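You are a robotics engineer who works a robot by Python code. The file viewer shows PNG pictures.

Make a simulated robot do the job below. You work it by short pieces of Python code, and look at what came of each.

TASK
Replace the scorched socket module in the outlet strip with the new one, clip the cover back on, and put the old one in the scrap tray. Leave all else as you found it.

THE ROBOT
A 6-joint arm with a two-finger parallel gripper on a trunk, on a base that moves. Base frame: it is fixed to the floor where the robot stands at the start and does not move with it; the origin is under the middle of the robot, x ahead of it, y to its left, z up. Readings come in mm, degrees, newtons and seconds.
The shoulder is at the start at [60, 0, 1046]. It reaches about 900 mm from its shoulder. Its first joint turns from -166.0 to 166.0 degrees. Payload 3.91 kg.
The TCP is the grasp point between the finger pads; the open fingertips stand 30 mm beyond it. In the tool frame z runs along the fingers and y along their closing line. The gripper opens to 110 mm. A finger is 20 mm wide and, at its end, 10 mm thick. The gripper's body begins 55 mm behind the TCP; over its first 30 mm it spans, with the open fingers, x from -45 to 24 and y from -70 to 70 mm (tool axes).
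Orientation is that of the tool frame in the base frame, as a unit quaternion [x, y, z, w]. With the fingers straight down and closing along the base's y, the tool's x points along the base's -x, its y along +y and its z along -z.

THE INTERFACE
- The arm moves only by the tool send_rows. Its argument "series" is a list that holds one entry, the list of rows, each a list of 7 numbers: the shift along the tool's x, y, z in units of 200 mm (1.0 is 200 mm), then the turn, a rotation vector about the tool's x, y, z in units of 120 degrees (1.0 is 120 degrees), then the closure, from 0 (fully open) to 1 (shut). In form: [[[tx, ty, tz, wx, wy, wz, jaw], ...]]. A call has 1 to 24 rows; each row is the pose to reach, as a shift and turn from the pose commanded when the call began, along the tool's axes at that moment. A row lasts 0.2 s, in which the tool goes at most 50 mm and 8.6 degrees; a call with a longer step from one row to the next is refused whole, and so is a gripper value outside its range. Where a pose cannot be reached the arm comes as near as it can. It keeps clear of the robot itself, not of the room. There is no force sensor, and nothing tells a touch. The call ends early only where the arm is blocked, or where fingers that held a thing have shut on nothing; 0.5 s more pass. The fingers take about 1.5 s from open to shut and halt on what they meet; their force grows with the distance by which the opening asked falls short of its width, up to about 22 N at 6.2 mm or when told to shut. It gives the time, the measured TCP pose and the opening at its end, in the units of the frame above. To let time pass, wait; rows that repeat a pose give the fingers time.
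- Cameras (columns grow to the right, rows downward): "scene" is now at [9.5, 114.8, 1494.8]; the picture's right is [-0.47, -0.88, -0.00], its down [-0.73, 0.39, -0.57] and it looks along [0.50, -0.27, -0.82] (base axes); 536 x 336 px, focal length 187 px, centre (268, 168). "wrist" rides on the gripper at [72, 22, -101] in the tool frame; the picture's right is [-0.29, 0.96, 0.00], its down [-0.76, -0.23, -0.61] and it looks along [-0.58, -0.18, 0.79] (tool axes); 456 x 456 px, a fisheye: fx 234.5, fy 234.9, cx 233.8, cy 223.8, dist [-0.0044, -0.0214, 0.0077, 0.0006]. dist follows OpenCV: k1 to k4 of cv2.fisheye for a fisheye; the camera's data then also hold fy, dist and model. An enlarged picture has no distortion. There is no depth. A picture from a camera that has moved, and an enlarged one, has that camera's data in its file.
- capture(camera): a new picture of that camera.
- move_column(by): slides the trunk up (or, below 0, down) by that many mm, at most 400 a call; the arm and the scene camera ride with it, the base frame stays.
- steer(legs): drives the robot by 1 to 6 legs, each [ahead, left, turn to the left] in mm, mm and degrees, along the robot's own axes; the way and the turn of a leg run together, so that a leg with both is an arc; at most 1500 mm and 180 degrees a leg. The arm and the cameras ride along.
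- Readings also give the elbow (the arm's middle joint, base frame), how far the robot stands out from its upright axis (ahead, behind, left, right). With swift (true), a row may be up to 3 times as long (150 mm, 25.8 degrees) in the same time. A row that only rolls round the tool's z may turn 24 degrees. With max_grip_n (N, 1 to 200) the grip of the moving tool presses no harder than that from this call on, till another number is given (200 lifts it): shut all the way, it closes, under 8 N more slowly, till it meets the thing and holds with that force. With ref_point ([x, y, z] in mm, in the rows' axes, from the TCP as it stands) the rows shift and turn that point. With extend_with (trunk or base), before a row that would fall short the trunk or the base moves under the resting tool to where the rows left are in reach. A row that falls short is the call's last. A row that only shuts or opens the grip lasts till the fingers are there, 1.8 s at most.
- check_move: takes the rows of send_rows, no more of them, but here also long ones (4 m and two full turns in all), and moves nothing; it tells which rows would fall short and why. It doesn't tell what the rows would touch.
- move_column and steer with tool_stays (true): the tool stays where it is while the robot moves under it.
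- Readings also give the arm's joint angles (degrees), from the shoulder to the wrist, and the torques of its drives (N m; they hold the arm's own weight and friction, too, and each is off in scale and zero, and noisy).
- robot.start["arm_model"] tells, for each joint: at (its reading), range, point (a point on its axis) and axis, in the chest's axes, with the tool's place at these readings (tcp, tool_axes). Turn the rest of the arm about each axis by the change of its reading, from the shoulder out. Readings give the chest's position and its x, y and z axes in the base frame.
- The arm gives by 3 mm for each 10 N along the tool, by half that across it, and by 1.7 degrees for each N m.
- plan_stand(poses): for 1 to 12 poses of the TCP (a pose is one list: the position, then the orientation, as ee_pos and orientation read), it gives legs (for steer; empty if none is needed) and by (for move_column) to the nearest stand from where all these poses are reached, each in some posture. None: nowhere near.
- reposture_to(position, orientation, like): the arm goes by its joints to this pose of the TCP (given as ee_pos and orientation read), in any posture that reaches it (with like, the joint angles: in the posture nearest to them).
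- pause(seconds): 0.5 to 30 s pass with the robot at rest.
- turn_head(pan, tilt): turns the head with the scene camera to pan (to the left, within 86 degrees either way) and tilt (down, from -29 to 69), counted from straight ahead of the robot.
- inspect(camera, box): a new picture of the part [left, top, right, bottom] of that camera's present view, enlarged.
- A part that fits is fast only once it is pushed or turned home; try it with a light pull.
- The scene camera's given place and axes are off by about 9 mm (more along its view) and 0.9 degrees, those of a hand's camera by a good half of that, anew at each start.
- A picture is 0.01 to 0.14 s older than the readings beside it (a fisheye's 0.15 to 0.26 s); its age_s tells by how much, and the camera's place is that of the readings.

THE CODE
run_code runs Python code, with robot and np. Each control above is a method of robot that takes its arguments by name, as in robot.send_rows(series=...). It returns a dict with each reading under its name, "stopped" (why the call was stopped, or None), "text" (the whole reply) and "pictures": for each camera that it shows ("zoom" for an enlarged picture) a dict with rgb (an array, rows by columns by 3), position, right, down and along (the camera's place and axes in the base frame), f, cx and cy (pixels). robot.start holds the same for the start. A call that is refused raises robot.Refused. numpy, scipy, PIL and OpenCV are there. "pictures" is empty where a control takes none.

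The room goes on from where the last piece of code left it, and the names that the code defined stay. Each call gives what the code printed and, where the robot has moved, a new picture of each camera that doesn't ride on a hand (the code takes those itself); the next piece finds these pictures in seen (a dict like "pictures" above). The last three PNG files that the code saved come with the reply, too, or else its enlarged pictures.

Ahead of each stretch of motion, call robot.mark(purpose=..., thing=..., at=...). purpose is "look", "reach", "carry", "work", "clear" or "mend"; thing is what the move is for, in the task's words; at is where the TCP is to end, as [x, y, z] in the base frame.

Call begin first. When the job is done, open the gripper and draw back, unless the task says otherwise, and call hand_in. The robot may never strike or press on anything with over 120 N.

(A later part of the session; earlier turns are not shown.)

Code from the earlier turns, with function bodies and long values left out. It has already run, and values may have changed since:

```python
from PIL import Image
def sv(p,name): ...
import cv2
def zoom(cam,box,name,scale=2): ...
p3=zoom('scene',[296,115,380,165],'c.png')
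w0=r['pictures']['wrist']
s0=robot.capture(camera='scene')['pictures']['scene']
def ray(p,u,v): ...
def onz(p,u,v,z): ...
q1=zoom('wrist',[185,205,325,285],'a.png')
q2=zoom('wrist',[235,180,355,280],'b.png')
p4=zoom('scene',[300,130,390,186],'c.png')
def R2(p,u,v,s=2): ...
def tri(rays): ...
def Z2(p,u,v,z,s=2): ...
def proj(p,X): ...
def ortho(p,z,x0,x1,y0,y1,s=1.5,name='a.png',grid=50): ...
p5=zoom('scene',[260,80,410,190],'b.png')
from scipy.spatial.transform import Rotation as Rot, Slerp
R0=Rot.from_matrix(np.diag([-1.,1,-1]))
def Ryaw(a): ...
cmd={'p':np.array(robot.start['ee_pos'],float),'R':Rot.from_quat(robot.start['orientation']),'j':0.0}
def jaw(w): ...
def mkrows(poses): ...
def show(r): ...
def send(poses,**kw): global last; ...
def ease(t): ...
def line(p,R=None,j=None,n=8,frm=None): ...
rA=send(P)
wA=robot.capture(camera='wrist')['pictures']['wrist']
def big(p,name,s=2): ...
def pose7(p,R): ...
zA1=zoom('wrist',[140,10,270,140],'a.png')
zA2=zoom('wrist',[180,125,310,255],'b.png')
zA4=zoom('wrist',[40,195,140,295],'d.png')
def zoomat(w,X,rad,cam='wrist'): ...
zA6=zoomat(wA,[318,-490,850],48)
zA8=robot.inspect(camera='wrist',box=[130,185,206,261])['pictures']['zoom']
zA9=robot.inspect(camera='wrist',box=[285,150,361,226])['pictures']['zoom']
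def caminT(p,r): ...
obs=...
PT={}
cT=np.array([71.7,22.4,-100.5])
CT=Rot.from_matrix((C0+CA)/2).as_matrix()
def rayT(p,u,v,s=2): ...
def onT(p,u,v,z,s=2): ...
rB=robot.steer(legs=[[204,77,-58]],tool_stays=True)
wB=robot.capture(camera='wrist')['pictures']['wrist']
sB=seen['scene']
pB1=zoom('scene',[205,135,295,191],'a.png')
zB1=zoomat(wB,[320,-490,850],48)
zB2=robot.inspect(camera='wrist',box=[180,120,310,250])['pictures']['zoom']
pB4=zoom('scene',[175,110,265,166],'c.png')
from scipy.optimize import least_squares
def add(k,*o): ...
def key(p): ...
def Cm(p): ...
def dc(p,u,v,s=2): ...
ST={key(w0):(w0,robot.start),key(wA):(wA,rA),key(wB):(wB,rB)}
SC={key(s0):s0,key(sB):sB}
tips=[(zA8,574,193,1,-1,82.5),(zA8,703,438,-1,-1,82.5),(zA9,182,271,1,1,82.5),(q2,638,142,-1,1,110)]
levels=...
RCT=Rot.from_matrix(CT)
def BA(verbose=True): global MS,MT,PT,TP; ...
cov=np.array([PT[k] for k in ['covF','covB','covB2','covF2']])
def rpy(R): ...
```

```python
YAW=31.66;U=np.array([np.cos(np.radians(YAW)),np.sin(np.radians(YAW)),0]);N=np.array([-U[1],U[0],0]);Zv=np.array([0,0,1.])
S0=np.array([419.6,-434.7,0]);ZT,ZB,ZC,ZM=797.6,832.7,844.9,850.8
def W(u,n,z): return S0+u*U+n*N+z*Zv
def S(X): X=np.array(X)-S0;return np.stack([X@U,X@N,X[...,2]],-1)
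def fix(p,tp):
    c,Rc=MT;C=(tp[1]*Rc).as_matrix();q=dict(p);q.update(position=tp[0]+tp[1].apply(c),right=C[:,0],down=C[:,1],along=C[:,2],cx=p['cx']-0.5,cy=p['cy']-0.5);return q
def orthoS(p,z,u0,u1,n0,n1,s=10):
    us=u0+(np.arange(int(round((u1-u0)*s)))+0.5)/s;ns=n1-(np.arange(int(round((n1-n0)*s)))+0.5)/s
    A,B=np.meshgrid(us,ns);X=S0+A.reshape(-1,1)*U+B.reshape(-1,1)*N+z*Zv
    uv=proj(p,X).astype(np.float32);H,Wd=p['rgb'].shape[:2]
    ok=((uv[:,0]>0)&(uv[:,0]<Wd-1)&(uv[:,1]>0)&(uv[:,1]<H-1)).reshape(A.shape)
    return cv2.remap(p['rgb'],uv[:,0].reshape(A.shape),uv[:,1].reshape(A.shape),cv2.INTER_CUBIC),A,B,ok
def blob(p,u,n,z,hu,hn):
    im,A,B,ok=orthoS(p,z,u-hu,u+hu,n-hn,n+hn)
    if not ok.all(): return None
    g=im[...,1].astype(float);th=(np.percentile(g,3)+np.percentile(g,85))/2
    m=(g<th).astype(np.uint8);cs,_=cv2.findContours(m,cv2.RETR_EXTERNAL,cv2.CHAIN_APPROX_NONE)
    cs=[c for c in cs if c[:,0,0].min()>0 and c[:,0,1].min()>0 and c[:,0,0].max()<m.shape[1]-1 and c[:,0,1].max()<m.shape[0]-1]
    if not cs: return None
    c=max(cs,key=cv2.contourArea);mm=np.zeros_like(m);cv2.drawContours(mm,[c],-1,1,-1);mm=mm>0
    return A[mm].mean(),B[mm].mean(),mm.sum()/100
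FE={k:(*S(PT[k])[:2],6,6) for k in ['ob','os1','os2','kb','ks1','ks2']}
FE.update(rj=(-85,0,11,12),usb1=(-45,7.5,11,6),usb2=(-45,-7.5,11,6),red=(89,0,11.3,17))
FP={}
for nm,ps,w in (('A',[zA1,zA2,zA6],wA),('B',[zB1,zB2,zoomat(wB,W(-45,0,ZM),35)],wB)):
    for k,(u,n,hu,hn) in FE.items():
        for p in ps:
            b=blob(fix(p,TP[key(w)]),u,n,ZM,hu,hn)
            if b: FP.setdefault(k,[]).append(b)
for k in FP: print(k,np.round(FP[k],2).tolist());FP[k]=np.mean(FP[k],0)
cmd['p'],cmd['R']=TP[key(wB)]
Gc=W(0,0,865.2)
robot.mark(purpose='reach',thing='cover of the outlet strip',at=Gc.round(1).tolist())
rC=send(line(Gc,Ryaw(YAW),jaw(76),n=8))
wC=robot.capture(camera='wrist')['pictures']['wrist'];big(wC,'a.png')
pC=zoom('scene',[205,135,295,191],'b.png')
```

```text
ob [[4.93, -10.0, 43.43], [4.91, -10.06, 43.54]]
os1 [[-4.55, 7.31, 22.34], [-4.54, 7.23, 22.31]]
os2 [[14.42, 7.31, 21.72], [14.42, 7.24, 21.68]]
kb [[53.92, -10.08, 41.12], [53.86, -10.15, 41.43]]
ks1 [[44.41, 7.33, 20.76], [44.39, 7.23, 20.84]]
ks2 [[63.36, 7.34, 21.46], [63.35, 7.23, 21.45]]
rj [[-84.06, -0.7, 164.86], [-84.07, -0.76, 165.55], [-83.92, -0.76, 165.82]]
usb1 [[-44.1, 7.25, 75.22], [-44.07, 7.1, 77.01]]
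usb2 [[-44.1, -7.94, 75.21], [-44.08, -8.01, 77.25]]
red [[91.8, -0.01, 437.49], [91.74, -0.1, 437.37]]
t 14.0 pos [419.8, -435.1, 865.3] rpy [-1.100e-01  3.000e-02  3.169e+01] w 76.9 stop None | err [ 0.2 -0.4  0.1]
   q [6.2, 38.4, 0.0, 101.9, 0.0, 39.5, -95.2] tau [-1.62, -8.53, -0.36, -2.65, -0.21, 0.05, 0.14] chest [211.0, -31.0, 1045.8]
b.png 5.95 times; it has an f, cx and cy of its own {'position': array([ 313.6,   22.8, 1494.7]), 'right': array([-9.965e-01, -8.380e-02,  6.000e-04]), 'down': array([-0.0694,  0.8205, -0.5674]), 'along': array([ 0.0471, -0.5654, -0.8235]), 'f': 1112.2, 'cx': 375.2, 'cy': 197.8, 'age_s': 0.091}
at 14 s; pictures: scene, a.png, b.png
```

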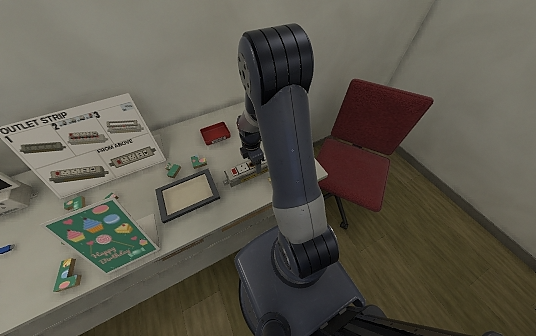

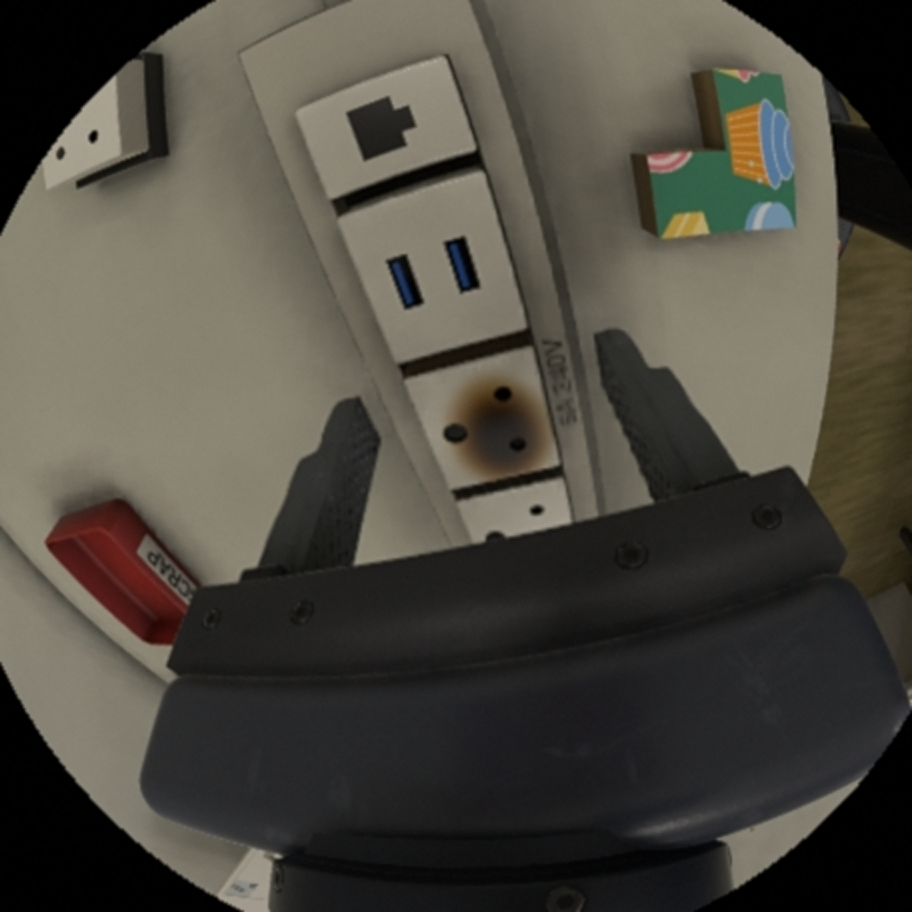

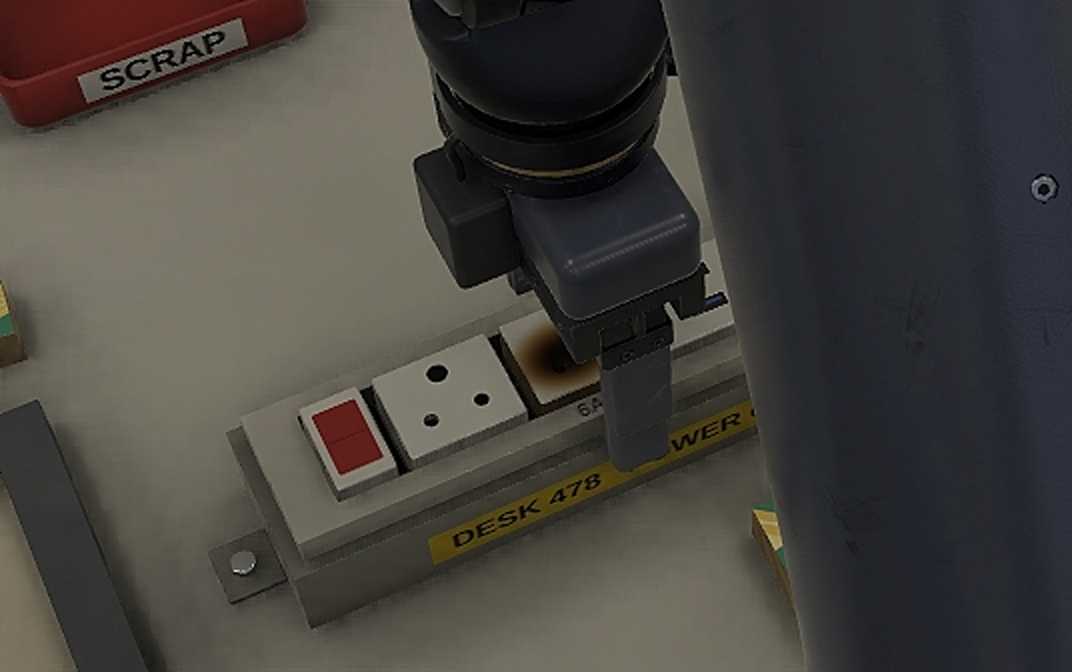

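```python
def tiles():
    out=[]
    for box in ([140,10,260,130],[160,80,280,200],[180,150,310,280]):
        out.append(robot.inspect(camera='wrist',box=box)['pictures']['zoom'])
    return out[::-1]
def rv(v): return Rot.from_rotvec(np.radians(v))
def locate(ps,r,keys=None,init=None,pr=True):
    tp0=(np.array(r['ee_pos'],float),Rot.from_quat(r['orientation']));tp=init or tp0
    for it in range(2):
        O=[]
        for k in keys or FP:
            for p in ps:
                q=fix(p,tp);b=blob(q,FP[k][0],FP[k][1],ZM,*FE[k][2:])
                if b and abs(b[2]/FP[k][2]-1)<0.2:
                    O.append((k,p,proj(q,W(b[0],b[1],ZM))[0]));break
        def f(x):
            t=(tp0[0]+x[:3],rv(x[3:])*tp0[1])
            return np.concatenate([x[:3]/1.0,x[3:]/0.15]+[(proj(fix(p,t),W(FP[k][0],FP[k][1],ZM))[0]-uv)/0.4 for k,p,uv in O])
        s=least_squares(f,np.zeros(6),loss='soft_l1',f_scale=2);tp=(tp0[0]+s.x[:3],rv(s.x[3:])*tp0[1])
    if pr: print('seen TCP (u,n,z)',S(tp[0]).round(2),'rot',relrot(tp[1]),'cmd',S(cmd['p']).round(2),'read',S(tp0[0]).round(2),[o[0] for o in O],'res',(s.fun[6:]*0.4).round(1))
    return tp
def relrot(R):
    v=np.degrees((R*Ryaw(YAW).inv()).as_rotvec());return np.array([v@U,v@N,v[2]]).round(2)
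tC=tiles();tpC=locate(tC,rC)
def mosaic(ps,tp,z,u0,u1,n0,n1,s,name,grid=10,marks=()):
    im=None
    for p in ps[::-1]:
        a,A,B,ok=orthoS(fix(p,tp),z,u0,u1,n0,n1,s)
        if im is None: im=np.zeros_like(a)
        im[ok]=a[ok]
    im=np.clip(im*1.4,0,255).astype(np.uint8)
    for u in np.arange(np.ceil(u0/grid)*grid,u1,grid):
        x=int((u-u0)*s);cv2.line(im,(x,0),(x,8),(0,255,255),1);cv2.putText(im,'%d'%u,(x-8,20),0,0.35,(0,255,255),1)
    for n in np.arange(np.ceil(n0/grid)*grid,n1,grid):
        y=int((n1-n)*s);cv2.line(im,(0,y),(8,y),(0,255,255),1);cv2.putText(im,'%d'%n,(10,y+4),0,0.35,(0,255,255),1)
    for u,n in marks: cv2.drawMarker(im,(int((u-u0)*s),int((n1-n)*s)),(255,0,255),cv2.MARKER_CROSS,9,1)
    Image.fromarray(im).save(name);return im
mosaic(tC,tpC,ZM,-130,70,-45,45,6,'a.png',marks=[v[:2] for v in FP.values()])
mosaic(tC,tpC,ZC,-130,70,-45,45,6,'b.png',marks=[(u,n) for u in (-121.7,-50,0,50) for n in (-28.7,28.7)]);
```

```text
seen TCP (u,n,z) [ 1.600e-01 -3.700e-01  8.662e+02] rot [-0.12  0.05 -0.04] cmd [  0.    0.  865.2] read [-4.000e-02 -4.500e-01  8.653e+02] ['os2', 'ks1', 'rj', 'usb1', 'usb2'] res [-0.1 -0.9  0.   0.4 -0.  -0.2  0.1  0.2  0.   0.2]
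at 14 s; pictures: a.png, b.png
```

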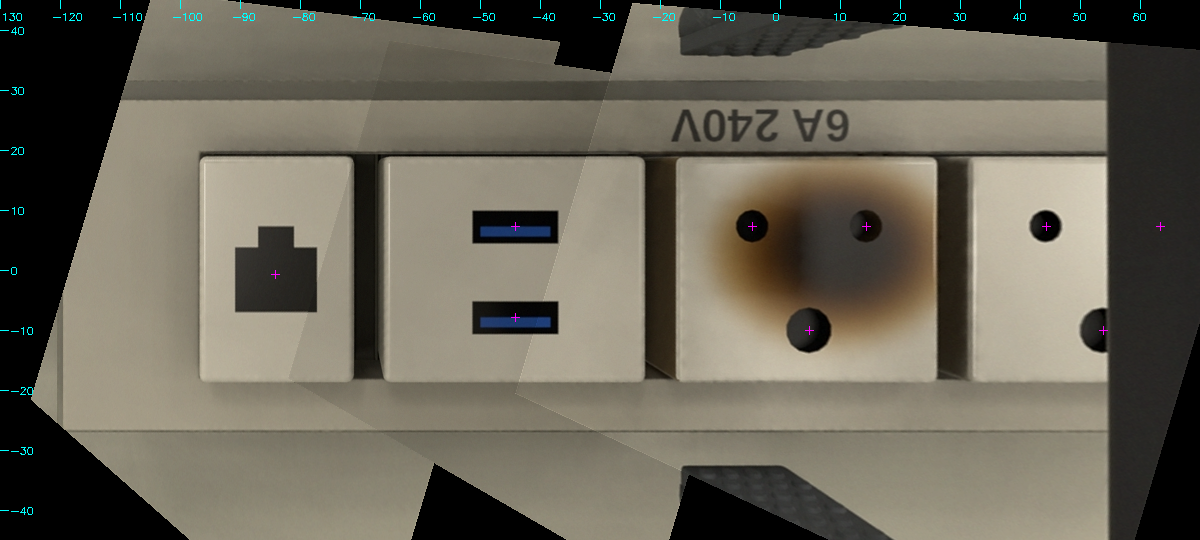

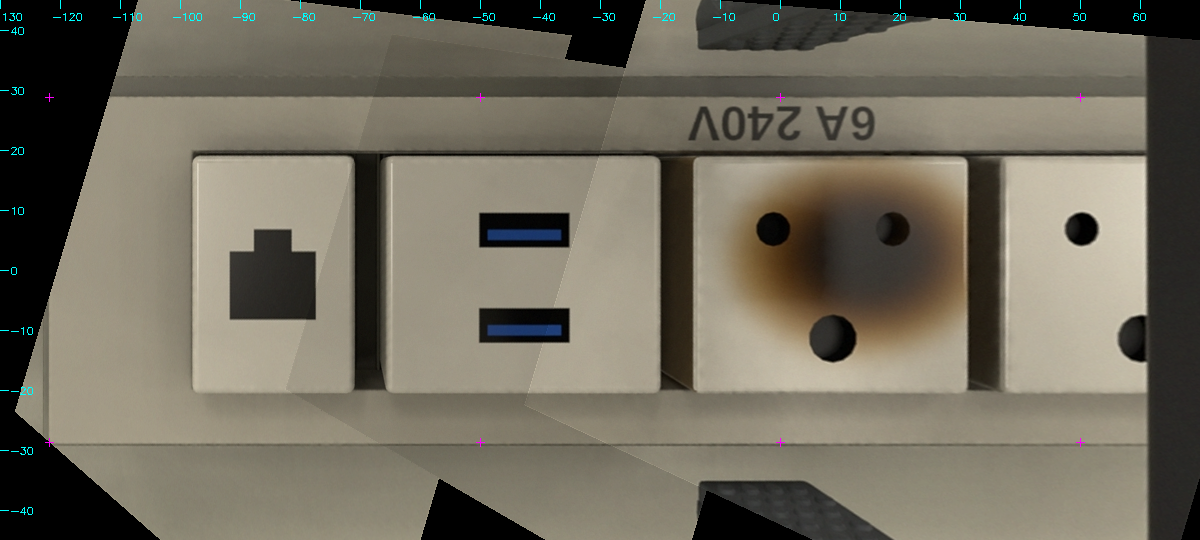

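```python
RY=Ryaw(YAW);Gc=W(0,0.2,864.3)
robot.mark(purpose='reach',thing='cover of the outlet strip',at=Gc.round(1).tolist())
rD=send([(Gc,RY,jaw(68)),(Gc,RY,1.0)])
wD=robot.capture(camera='wrist')['pictures']['wrist'];tD=tiles();tpD=locate(tD,rD,keys=['ob','ks1','rj','usb1','usb2'])
big(wD,'a.png')
if 53<rD['width']<60:
    robot.mark(purpose='work',thing='cover of the outlet strip',at=W(0,0.2,900).round(1).tolist())
    rE=send(line(W(0,0.2,900),n=9))
    wE=robot.capture(camera='wrist')['pictures']['wrist'];big(wE,'b.png');tE=tiles()
    pE=zoom('scene',[205,135,295,191],'c.png')
```

```text
t 15.2 pos [419.2, -433.1, 866.1] rpy [ 0.    0.   31.69] w 67.7 stop None | err [-0.3  1.4  1.8]
   q [6.2, 38.6, 0.0, 101.9, 0.0, 39.5, -95.1] tau [-0.94, -9.24, -0.59, -3.15, 0.04, -0.32, 0.06] chest [210.8, -30.9, 1045.8]
seen TCP (u,n,z) [4.8000e-01 2.1000e-01 8.6547e+02] rot [-0.01  0.01 -0.1 ] cmd [-0.000e+00  2.000e-01  8.643e+02] read [5.000e-01 1.570e+00 8.661e+02] ['ks1', 'rj', 'usb1', 'usb2'] res [-0.1 -0.   0.  -0.   0.   0.   0.   0. ]
at 15 s; pictures: scene, a.png
```

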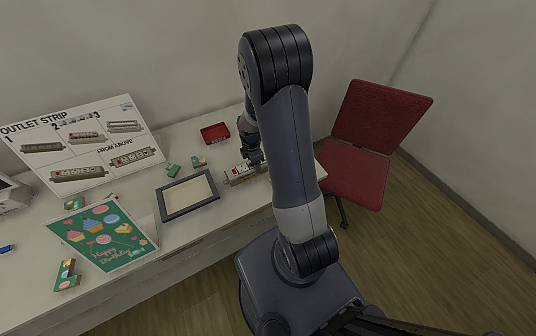

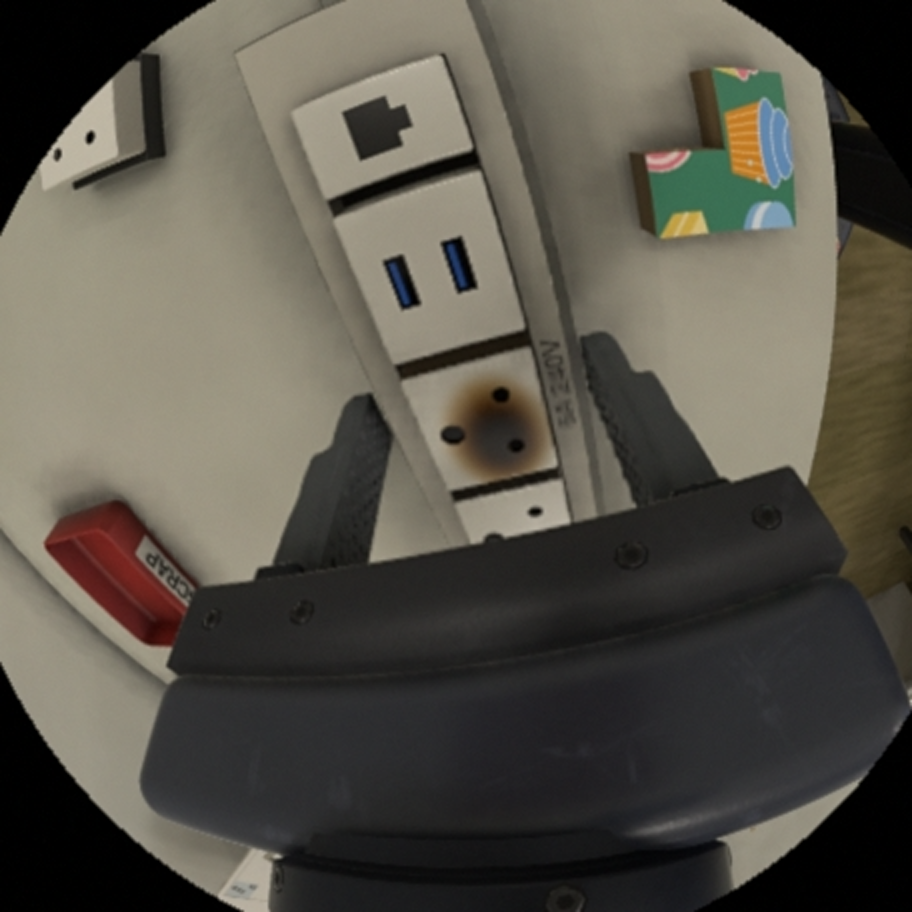

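```python
zD1=zoom('wrist',[260,145,336,221],'a.png');zD2=zoom('wrist',[150,175,226,251],'b.png');pD=zoom('scene',[213,140,303,196],'c.png')
for p in (zD1,zD2):
    q=fix(p,tpD)
    print('base edge',(proj(q,[W(u,n,ZB) for n in (33.75,-33.75) for u in (-9.5,9.5)])*2+.5).round().tolist())
    print('tips',(proj(q,[tpD[0]+tpD[1].apply([x,y,30]) for y in (33.75,-33.75) for x in (9.5,-9.5)])*2+.5).round().tolist())
print(rD['text'])
```

```text
a.png 5.18 times; it has an f, cx and cy of its own {'position': array([ 348.3, -452.6,  965.5]), 'right': array([-0.255 ,  0.9669,  0.0012]), 'down': array([0.7673, 0.2016, 0.6089]), 'along': array([ 0.5885,  0.1562, -0.7932]), 'f': 1215.1, 'cx': -136.6, 'cy': 463.0, 'age_s': 0.221}
b.png 5.61 times; it has an f, cx and cy of its own {'position': array([ 348.3, -452.6,  965.5]), 'right': array([-0.255 ,  0.9669,  0.0012]), 'down': array([0.7673, 0.2016, 0.6089]), 'along': array([ 0.5885,  0.1562, -0.7932]), 'f': 1316.0, 'cx': 499.6, 'cy': 292.8, 'age_s': 0.221}
c.png 5.95 times; it has an f, cx and cy of its own {'position': array([ 313.4,   23. , 1494.7]), 'right': array([-9.965e-01, -8.380e-02,  4.000e-04]), 'down': array([-0.0692,  0.8204, -0.5675]), 'along': array([ 0.0472, -0.5656, -0.8234]), 'f': 1112.2, 'cx': 327.6, 'cy': 168.0, 'age_s': 0.11}
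base edge [[310.0, 306.0], [356.0, 585.0], [-774.0, 604.0], [-658.0, 842.0]]
tips [[325.0, 333.0], [369.0, 614.0], [-775.0, 631.0], [-658.0, 871.0]]
base edge [[1631.0, -86.0], [1680.0, 216.0], [457.0, 237.0], [582.0, 495.0]]
tips [[1647.0, -57.0], [1695.0, 247.0], [455.0, 266.0], [582.0, 526.0]]
time: 15.2
ee_pos: [419.2, -433.1, 866.1]
orientation: [-0.273, 0.962, 0.0, 0.0]
width: 67.7
joint angles: [6.2, 38.6, 0.0, 101.9, 0.0, 39.5, -95.1]
joint torques: [-0.94, -9.24, -0.59, -3.15, 0.04, -0.32, 0.06]
elbow: [333.0, -264.7, 1345.7]
joints allow a turn about the tool's z of: [260.0, -70.0]
trunk travel left (down, up): [-486.0, 104.0]
robot x, y, heading: [211.2, -27.4, -57.2]
stands out: [509.0, 296.0, 296.0, 296.0]
chest position: [210.8, -30.9, 1045.8]
chest axes: [[0.5413, -0.8408, -0.0005], [0.8408, 0.5413, -0.0003], [0.0005, -0.0003, 1.0]]
head pan, tilt: [-28.0, 55.4]
at 15 s; pictures: a.png, b.png, c.png
```

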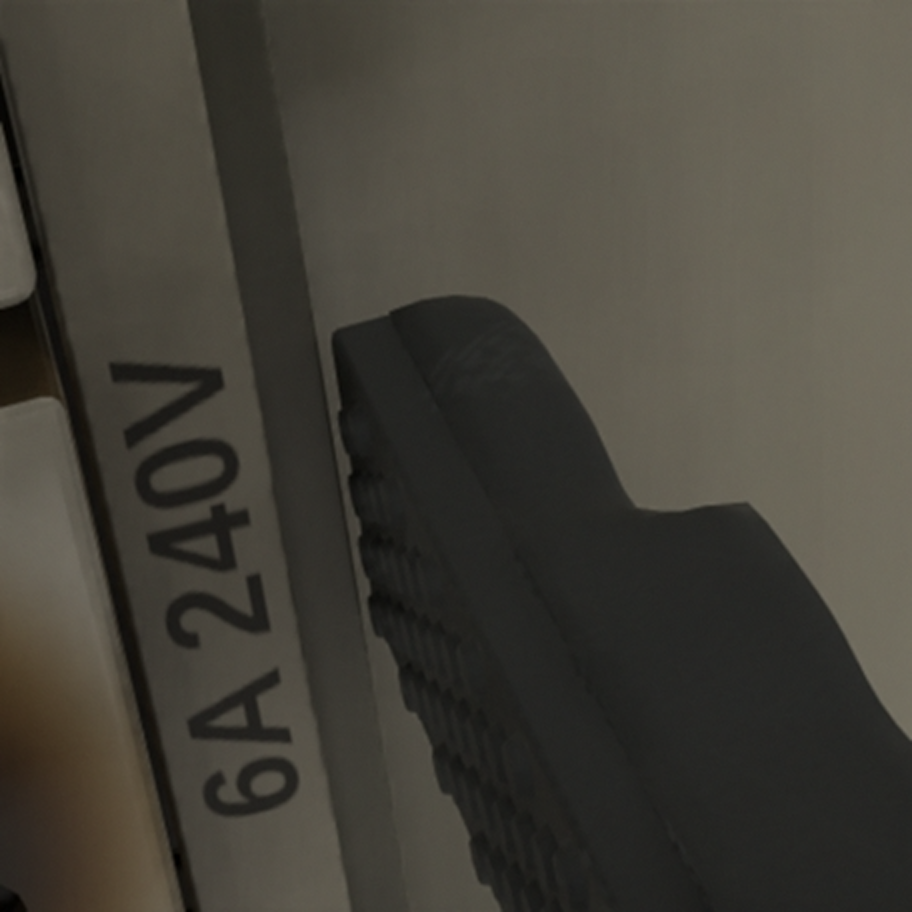

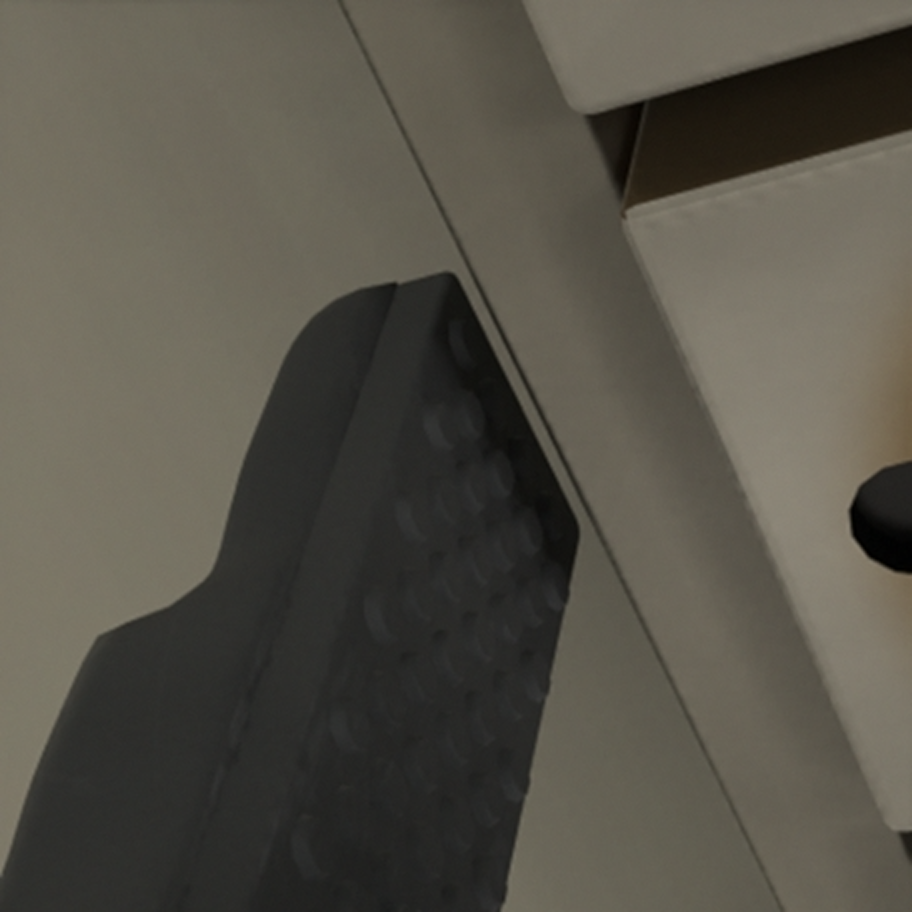

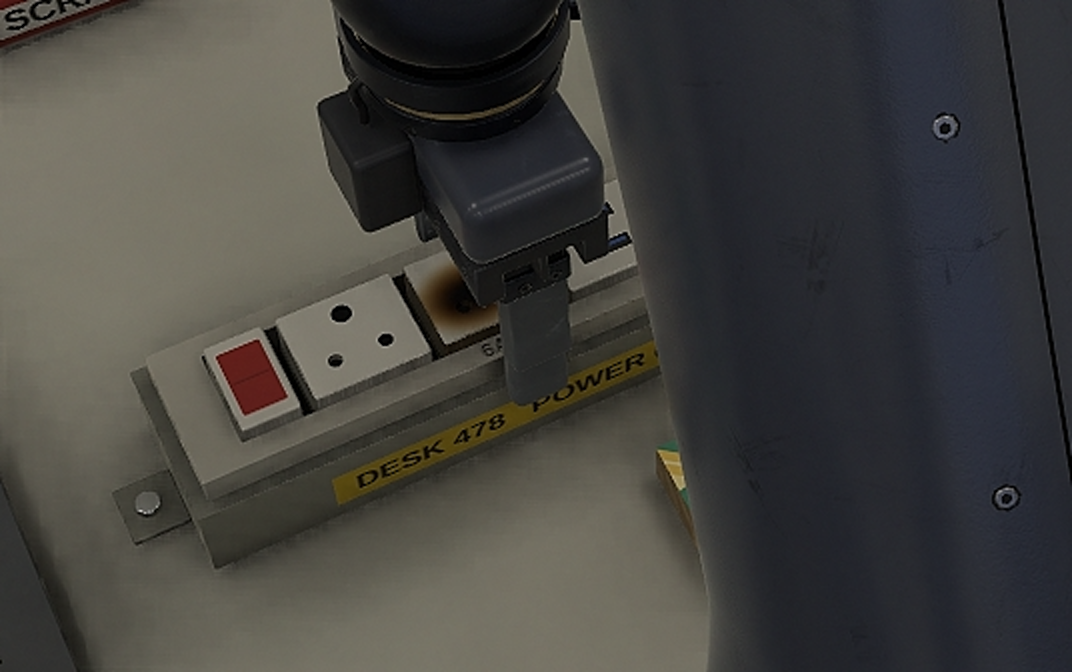

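```python
def fixS(p):
    o,C=MS[key(sB)];q=dict(p);q.update(position=o,right=C[:,0],down=C[:,1],along=C[:,2],cx=p['cx']-0.5,cy=p['cy']-0.5);return q
q=fixS(pD);sc=8
im=cv2.resize(np.clip(pD['rgb']*1.8,0,255).astype(np.uint8),None,fx=sc,fy=sc,interpolation=cv2.INTER_CUBIC)
def dots(im,q,X,sc,col):
    for u,v in (proj(q,X)+0.5)*sc-0.5: cv2.circle(im,(int(round(u)),int(round(v))),2,col,-1)
dots(im,q,[tpD[0]+tpD[1].apply([x,y,30]) for y in (34,39,44) for x in (9.5,-9.5)],sc,(255,0,0))
dots(im,q,[W(u,33.75,ZB) for u in range(-60,100,10)]+[W(u,28.7,z) for u in range(-60,100,10) for z in (ZB,ZC)],sc,(0,255,0))
Image.fromarray(im[130*sc:240*sc,200*sc:330*sc]).save('a.png')
r=robot.pause(seconds=0.5);show(r)
```

```text
t 15.7 pos [419.2, -433.1, 866.1] rpy [ 0.    0.   31.69] w 67.7 stop None | err [-0.3  1.4  1.8]
   q [6.2, 38.6, 0.0, 101.9, 0.0, 39.5, -95.1] tau [-0.91, -9.32, -0.32, -3.47, 0.01, -0.27, 0.04] chest [210.8, -30.9, 1045.8]
at 16 s; pictures: scene, a.png
```

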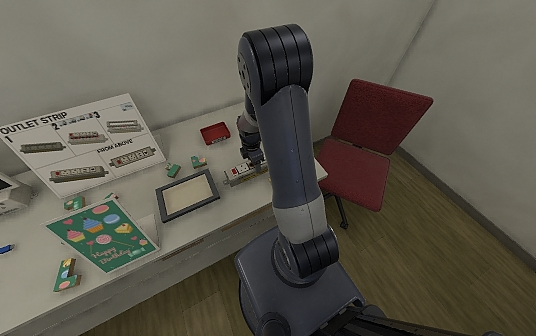

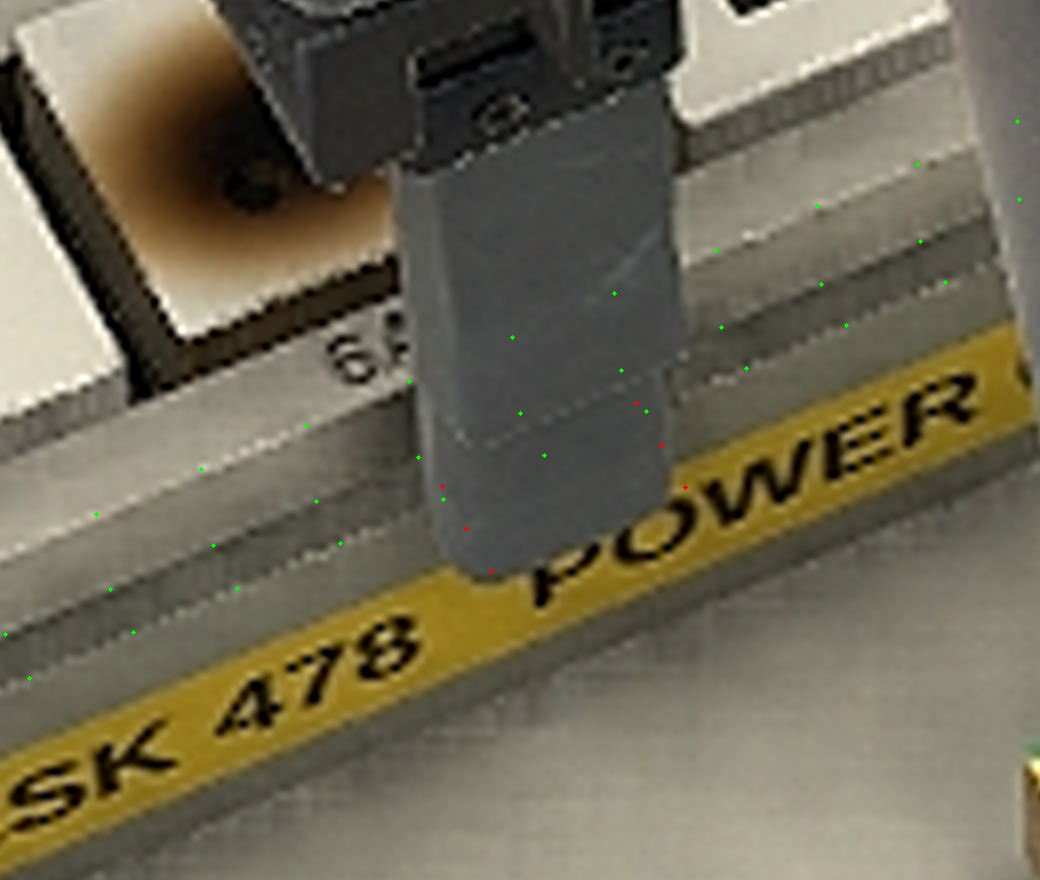

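```python
def onT2(p,u,v,z,s=2):
    d=MT[1].apply(dc(p,u,v,s));return MT[0]+d*(z-MT[0][2])/d[2]
for z in (30,33,35):
    print(z,'w83',[onT2(*a,z).round(2)[:2] for a in [(zA8,574,193),(zA8,703,438),(zA9,182,271),(zA8,520,205),(zA9,238,254)]])
    print(z,'w67.7',[onT2(*a,z).round(2)[:2] for a in [(zD2,454,270),(zD2,581,527),(zD1,332,330),(zD2,397,283),(zD1,389,312)]])
def crop(p,u,v,h=24,s=2,k=10):
    u,v=int(round(u/s)),int(round(v/s));a=p['rgb'][v-h:v+h,u-h:u+h].astype(float)
    a=(a-a.min())/(a.max()-a.min())*255
    return cv2.resize(a.astype(np.uint8),None,fx=k,fy=k,interpolation=cv2.INTER_CUBIC)
def orthoT(p,z,x0,x1,y0,y1,s=10):
    A,B=np.meshgrid(x1-(np.arange(int((x1-x0)*s))+.5)/s,y1-(np.arange(int((y1-y0)*s))+.5)/s)
    q=fix(p,(np.zeros(3),Rot.identity()));uv=proj(q,np.stack([A.ravel(),B.ravel(),np.full(A.size,z)],1)).astype(np.float32)
    return cv2.remap(p['rgb'],uv[:,0].reshape(A.shape),uv[:,1].reshape(A.shape),cv2.INTER_CUBIC),A,B
for nm,p,y in (('110',w0,-55),('83',zA8,-41.5),('83',wA,-41.5),('76.9',wC,-38.4),('67.7',wD,-34.5),('67.7',zD2,-34.5)):
    im,A,B=orthoT(p,30,-6,6,y-3,y+3,20);g=im.mean((1,2));d=np.gradient(g);i=np.argmin(d);print(nm,B[i,0].round(2))
print('fisheye w0 +y corner');im=np.vstack([orthoT(p,30,-25,25,y-12,y+12,10)[0] for p,y in ((w0,55),(wA,41.5),(wC,38.45),(wD,33.85))])
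im2=np.vstack([orthoT(p,30,-25,25,-y-12,-y+12,10)[0] for p,y in ((w0,55),(wA,41.5),(wC,38.45),(wD,33.85))])
im=np.hstack([im,im2[:im.shape[0]]]).copy()
for i in range(4): im[120+240*i,::4]=(255,0,0)
Image.fromarray(im).save('a.png')
```

```text
30 w83 [array([  9.29, -41.35]), array([ -9.72, -41.34]), array([ 9.54, 41.58]), array([  9.45, -44.8 ]), array([ 9.66, 44.96])]
30 w67.7 [array([  9.31, -33.92]), array([ -9.54, -33.85]), array([ 9.56, 34.17]), array([  9.45, -37.38]), array([ 9.71, 37.4 ])]
33 w83 [array([  7.8 , -42.71]), array([-11.65, -42.69]), array([ 8.06, 42.14]), array([  7.97, -46.23]), array([ 8.18, 45.6 ])]
33 w67.7 [array([  7.82, -35.11]), array([-11.46, -35.03]), array([ 8.08, 34.56]), array([  7.97, -38.64]), array([ 8.23, 37.86])]
35 w83 [array([  6.8 , -43.61]), array([-12.94, -43.6 ]), array([ 7.07, 42.52]), array([  6.98, -47.19]), array([ 7.19, 46.03])]
35 w67.7 [array([  6.83, -35.9 ]), array([-12.75, -35.82]), array([ 7.09, 34.82]), array([  6.98, -39.48]), array([ 7.25, 38.18])]
110 -54.72
83 -41.32
83 -41.58
76.9 -38.57
67.7 -34.17
67.7 -33.92
fisheye w0 +y corner
at 16 s; pictures: a.png
```

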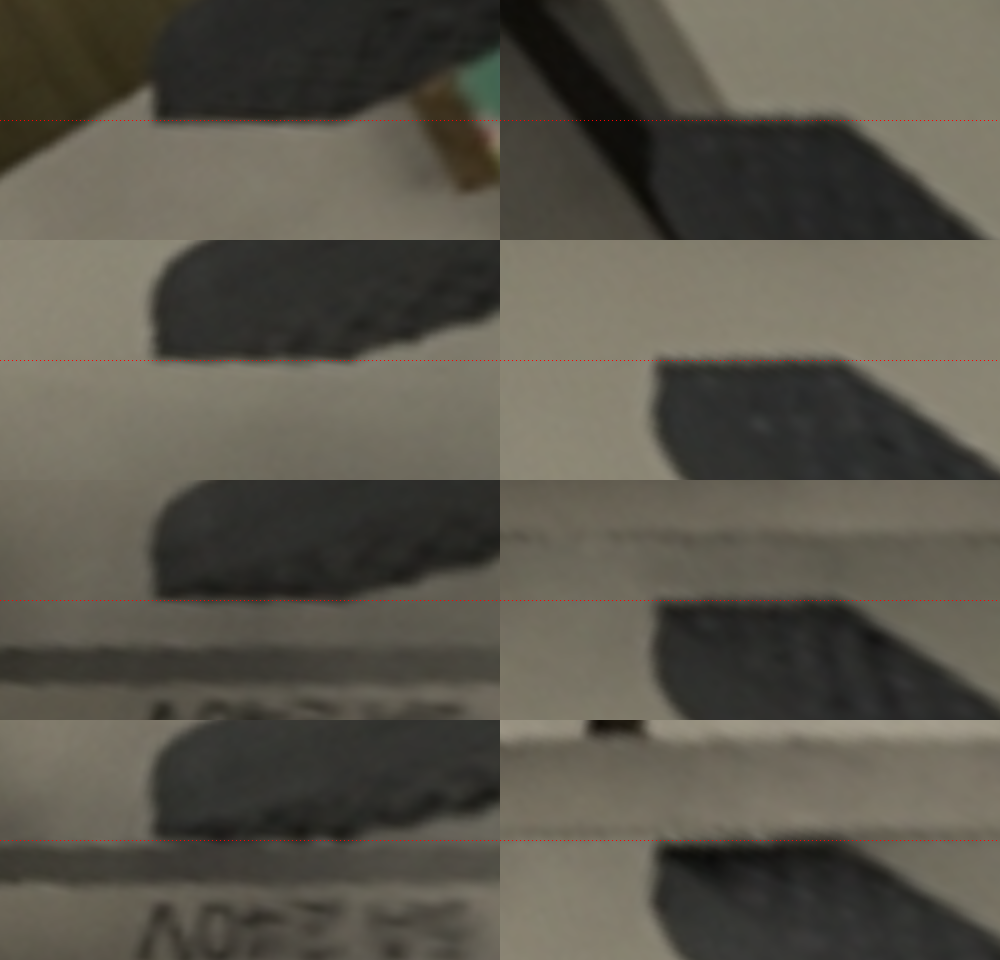

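```python
ST[key(wC)]=(wC,rC);ST[key(wD)]=(wD,rD)
def addauto(ps,tp,keys):
    for k in keys:
        for p in ps:
            q=fix(p,tp);b=blob(q,FP[k][0],FP[k][1],ZM,*FE[k][2:])
            if b and abs(b[2]/FP[k][2]-1)<0.2:
                uv=(proj(q,W(b[0],b[1],ZM))[0]+0.5)*2-0.5;add(k,(p,*uv));break
addauto([zA6,zA2,zA1],TP[key(wA)],['rj','usb1','usb2','red']);addauto([zB1,zB2],TP[key(wB)],['rj','red']);addauto([q2],TP[key(w0)],['rj'])
addauto(tC,tpC,['rj','usb1','usb2','ks1']);addauto(tD,tpD,['rj','usb1','usb2','ks1'])
levels[3]+=['rj','usb1','usb2','red']
dl=2.45
tips=[(zA8,574,193,1,-1,83+dl),(zA8,703,438,-1,-1,83+dl),(zA9,182,271,1,1,83+dl),(q2,638,142,-1,1,110+dl),(zD2,454,270,1,-1,67.7+dl),(zD2,581,527,-1,-1,67.7+dl),(zD1,332,330,1,1,67.7+dl)]
for k in ['rj','usb1','usb2','red']: PT[k]=W(FP[k][0],FP[k][1],ZM)
BA()
cov=np.array([PT[k] for k in ['covF','covB','covB2','covF2']]);print(cov.mean(0),[np.linalg.norm(cov[i]-cov[i-1]).round(1) for i in range(4)])
for a in (cov[3]-cov[0],cov[2]-cov[1]): print(np.degrees(np.arctan2(a[1],a[0])))
for k,(p,R) in TP.items(): print(p.round(1),rpy(R))
print(cmd['p'],MT[0])
```

```text
cost 70.31407545315206 mw [ 4.02 -4.45 -2.91 -0.03  0.06  0.04] [0.4  0.4  0.52 0.13 0.11 0.12] ms [-6.86 -2.54 -0.96 -0.34 -0.06  0.8 ] a 9.672744620150008 rms 0.4993378744810543
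[[ 0.65  0.32 -0.58  0.07  0.    0.09]
 [ 0.79 -0.29 -0.75 -0.1  -0.06 -0.1 ]
 [-0.68  1.33 -0.59  0.    0.03  0.08]
 [ 0.26  0.28  0.75 -0.01  0.   -0.  ]
 [ 0.84 -1.04 -0.86  0.01 -0.   -0.04]] [[ 0.1  -0.25 -0.39 -0.02 -0.02  0.01]
 [ 0.3   0.18  0.44  0.04 -0.02 -0.03]]
nb [ 337.3 -602.7  832.6] [0.3 0.4 0.5] [0.7 0.6 0.9]
ns1 [ 352.  -589.1  832.5] [0.3 0.6 0.4 1.2] [0.7 0.6 0.9]
ns2 [ 356.9 -607.3  832.7] [0.4 0.3 0.2 0.3] [0.7 0.7 0.9]
tabF [ 284.  -503.6  802.1] [0.3 0.5 0.2] [0.5 0.5 0.9]
tabB [ 296.2 -523.5  802.4] [0.  0.3 0.2] [0.6 0.5 1. ]
baseTF [ 291.3 -473.2  836.5] [0.7 0.7 0.1] [0.5 0.4 0.8]
baseTB [ 326.5 -530.9  836.2] [1.4 0.9 0.1] [0.6 0.5 0.9]
covF [ 298.9 -474.4  848.3] [0.4 0.3 1.5 0.1] [0.5 0.4 0.8]
covB [ 329.  -523.4  848.7] [0.3 0.2 2.2 0.7] [0.5 0.5 0.8]
rj1 [ 344.  -488.6  854.5] [0.5 0.7 0.6] [0.5 0.4 0.8]
rj2 [ 355.6 -481.7  854.4] [0.5 0.4 0.7] [0.5 0.4 0.8]
rj3 [ 338.4 -479.4  854.4] [0.5 0.5 0.1] [0.5 0.4 0.8]
puz1 [ 356.1 -389.7  818.7] [0.6 0.2 1.  0.7] [0.5 0.5 0.9]
puz2 [ 315.9 -378.8  818.6] [1.6 2.1 1.9] [0.5 0.5 0.9]
puz3 [ 290.  -392.6  818.6] [1.  0.9 1. ] [0.5 0.5 0.9]
puz3b [ 290.2 -392.7  800.9] [0.7 0.5] [0.5 0.5 0.9]
puz4b [ 331.  -404.1  801.2] [0.6 0.5] [0.5 0.5 0.9]
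dot1 [ 315.5 -367.4  818.7] [0.2 0.1] [0.5 0.5 0.9]
dot2 [ 319.4 -361.9  818.7] [0.4 0.4] [0.5 0.5 0.9]
ob [ 427.1 -441.4  854.4] [0.2 0.2 0.1 0.4] [0.6 0.4 0.8]
os1 [ 410.  -431.6  854.4] [0.2 0.5 0.3 0.3] [0.6 0.4 0.8]
kb [ 468.8 -415.8  854.5] [0.2 0.9 0.1 0.1] [0.7 0.4 0.8]
ks1 [ 451.7 -406.   854.4] [0.2 0.2 0.4 0.2 0.3 0.3] [0.6 0.4 0.8]
ks2 [ 467.9 -396.1  854.4] [0.2 1.  0.3 0.7] [0.7 0.5 0.8]
covF2 [ 506.5 -347.3  848.4] [0.6 1.8 0.4 3.8] [0.8 0.6 0.8]
covB2 [ 536.5 -396.2  848.7] [0.2 1.9 0.2 2.9] [0.8 0.6 0.8]
os2 [ 426.2 -421.7  854.4] [0.1 0.1 0.4] [0.6 0.4 0.8]
baseTF2 [ 508.8 -340.2  836.5] [0.5 0.7 3. ] [0.8 0.6 0.9]
baseTB2 [ 544.5 -397.7  836.2] [0.6 0.3 0.9 1.2] [0.9 0.6 0.8]
lab1 [ 583.1 -606.9  826. ] [0.4 0.7 0.1] [1.3 1.  1.3]
lab2 [ 583.8 -607.1  809.6] [0.6 0.7 2. ] [1.3 1.  1.4]
lab3 [ 643.  -570.5  826.1] [1.2 1.7 0.6] [1.4 0.9 1.3]
lab4 [ 643.2 -570.8  809.7] [0.3 0.3 1. ] [1.4 0.9 1.4]
baseBF2 [ 508.7 -340.3  801.1] [0.4 0.5] [0.9 0.8 1. ]
baseBF [ 291.5 -473.3  801.2] [0.5 0.7] [0.6 0.5 1. ]
rj [ 346.5 -480.   854.4] [0.4 0.3 0.6 0.1 0.1] [0.5 0.4 0.8]
usb1 [ 376.4 -452.3  854.4] [0.2 0.  0. ] [0.5 0.4 0.8]
usb2 [ 384.3 -465.2  854.4] [0.1 0.1 0.1] [0.5 0.4 0.8]
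red [ 496.1 -387.5  854.4] [0.3 0.3] [0.8 0.5 0.8]
[ 417.71918494 -435.35146502  848.53082041] [np.float64(243.5), np.float64(57.5), np.float64(243.4), np.float64(57.3)]
31.468568735412422
31.51562388730377
[ 120.3 -487.5 1032.1] [-0.05  0.   -0.03]
[ 412.1 -428.5  965.4] [-0.25 -0.08 31.84]
[ 420.  -425.9  965.6] [ 0.06 -0.23 32.71]
[ 420.1 -434.8  866. ] [-0.11  0.04 31.68]
[ 420.  -434.1  865.2] [ 1.000e-02 -1.000e-02  3.164e+01]
[ 419.49502449 -434.52976445  864.3       ] [  75.72359792   17.95131721 -103.40652214]
at 16 s; pictures: none, as the robot has not moved
```

```python
YAW=31.49;U=np.array([np.cos(np.radians(YAW)),np.sin(np.radians(YAW)),0]);N=np.array([-U[1],U[0],0]);RY=Ryaw(YAW)
S0=np.array([417.72,-435.35,0]);ZT,ZB,ZC,ZM=801.1,836.35,848.5,854.4
for k in FP: FP[k][:2]=S(PT[k])[:2]
print({k:v.round(2) for k,v in FP.items()})
cmd['p']=np.array([420.0,-434.3,865.1])
Gc=W(0,0,868.6)
robot.mark(purpose='mend',thing='cover of the outlet strip',at=Gc.round(1).tolist())
rD=send([(cmd['p'],cmd['R'],jaw(73)),(Gc,RY,jaw(73)),(Gc,RY,jaw(73)),(Gc,RY,1.0)])
wD=robot.capture(camera='wrist')['pictures']['wrist'];tD=tiles();tpD=locate(tD,rD,keys=['ob','ks1','rj','usb1','usb2'])
big(wD,'a.png')
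if 53<rD['width']<60:
    robot.mark(purpose='work',thing='cover of the outlet strip',at=W(0,0,902).round(1).tolist())
    rE=send(line(W(0,0,902),n=9))
    wE=robot.capture(camera='wrist')['pictures']['wrist'];big(wE,'b.png');tE=tiles()
    pE=zoom('scene',[205,135,295,191],'c.png')
```

```text
{'ob': array([  4.8 , -10.07,  43.48]), 'os1': array([-4.62,  7.24, 22.32]), 'os2': array([14.35,  7.25, 21.7 ]), 'kb': array([ 53.78, -10.07,  41.28]), 'ks1': array([44.3 ,  7.32, 20.8 ]), 'ks2': array([63.31,  7.27, 21.46]), 'rj': array([-84.02,  -0.87, 165.41]), 'usb1': array([-44.13,   7.11,  76.12]), 'usb2': array([-44.11,  -8.03,  76.23]), 'red': array([ 9.1800e+01, -1.1000e-01,  4.3743e+02])}
t 17.7 pos [417.8, -436.0, 870.5] rpy [ 0.25  0.05 31.69] w 57.1 stop None | err [ 0.1 -0.6  1.9]
   q [6.6, 38.1, 0.0, 101.6, 0.0, 40.4, -95.5] tau [1.01, -8.72, -0.22, -2.9, -0.53, -0.15, 0.04] chest [211.1, -30.8, 1045.8]
seen TCP (u,n,z) [ 2.0000e-02 -3.2000e-01  8.6906e+02] rot [0.25 0.07 0.17] cmd [  0.    0.  868.6] read [-2.700e-01 -6.000e-01  8.705e+02] ['ks1', 'rj', 'usb1', 'usb2'] res [-0.1 -0.  -0.1  0.1  0.1 -0.   0.1 -0. ]
t 19.4 pos [417.1, -437.8, 899.2] rpy [-0.14 -0.08 31.69] w 22.2 stop stopped in row 8: the held thing left the tool; the commanded pose is now the measured one | err [-0.6 -2.4 -2.8]
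   q [6.8, 34.2, 0.0, 101.1, 0.2, 44.5, -95.8] tau [-0.59, -8.49, -0.54, -3.11, -0.28, 0.08, 0.1] chest [211.0, -31.0, 1045.8]
time: 19.4
ee_pos: [417.1, -437.8, 899.2]
orientation: [-0.273, 0.962, -0.001, 0.001]
width: 22.2
joint angles: [6.8, 34.2, 0.0, 101.1, 0.2, 44.5, -95.8]
joint torques: [-0.59, -8.49, -0.54, -3.11, -0.28, 0.08, 0.1]
elbow: [322.1, -242.7, 1363.9]
joints allow a turn about the tool's z of: [260.0, -70.0]
trunk travel left (down, up): [-486.0, 104.0]
robot x, y, heading: [211.2, -27.4, -57.2]
stands out: [509.0, 296.0, 296.0, 296.0]
chest position: [211.0, -31.0, 1045.8]
chest axes: [[0.5414, -0.8408, -0.0007], [0.8408, 0.5414, -0.0003], [0.0006, -0.0004, 1.0]]
head pan, tilt: [-28.0, 55.4]
stopped in row 8: the held thing left the tool; the commanded pose is now the measured one
c.png 5.95 times; it has an f, cx and cy of its own {'position': array([ 313.6,   22.8, 1494.6]), 'right': array([-9.965e-01, -8.380e-02,  6.000e-04]), 'down': array([-0.0694,  0.8205, -0.5674]), 'along': array([ 0.0471, -0.5654, -0.8234]), 'f': 1112.2, 'cx': 375.2, 'cy': 197.8, 'age_s': 0.088}
at 20 s; pictures: scene, a.png, b.png, c.png
```

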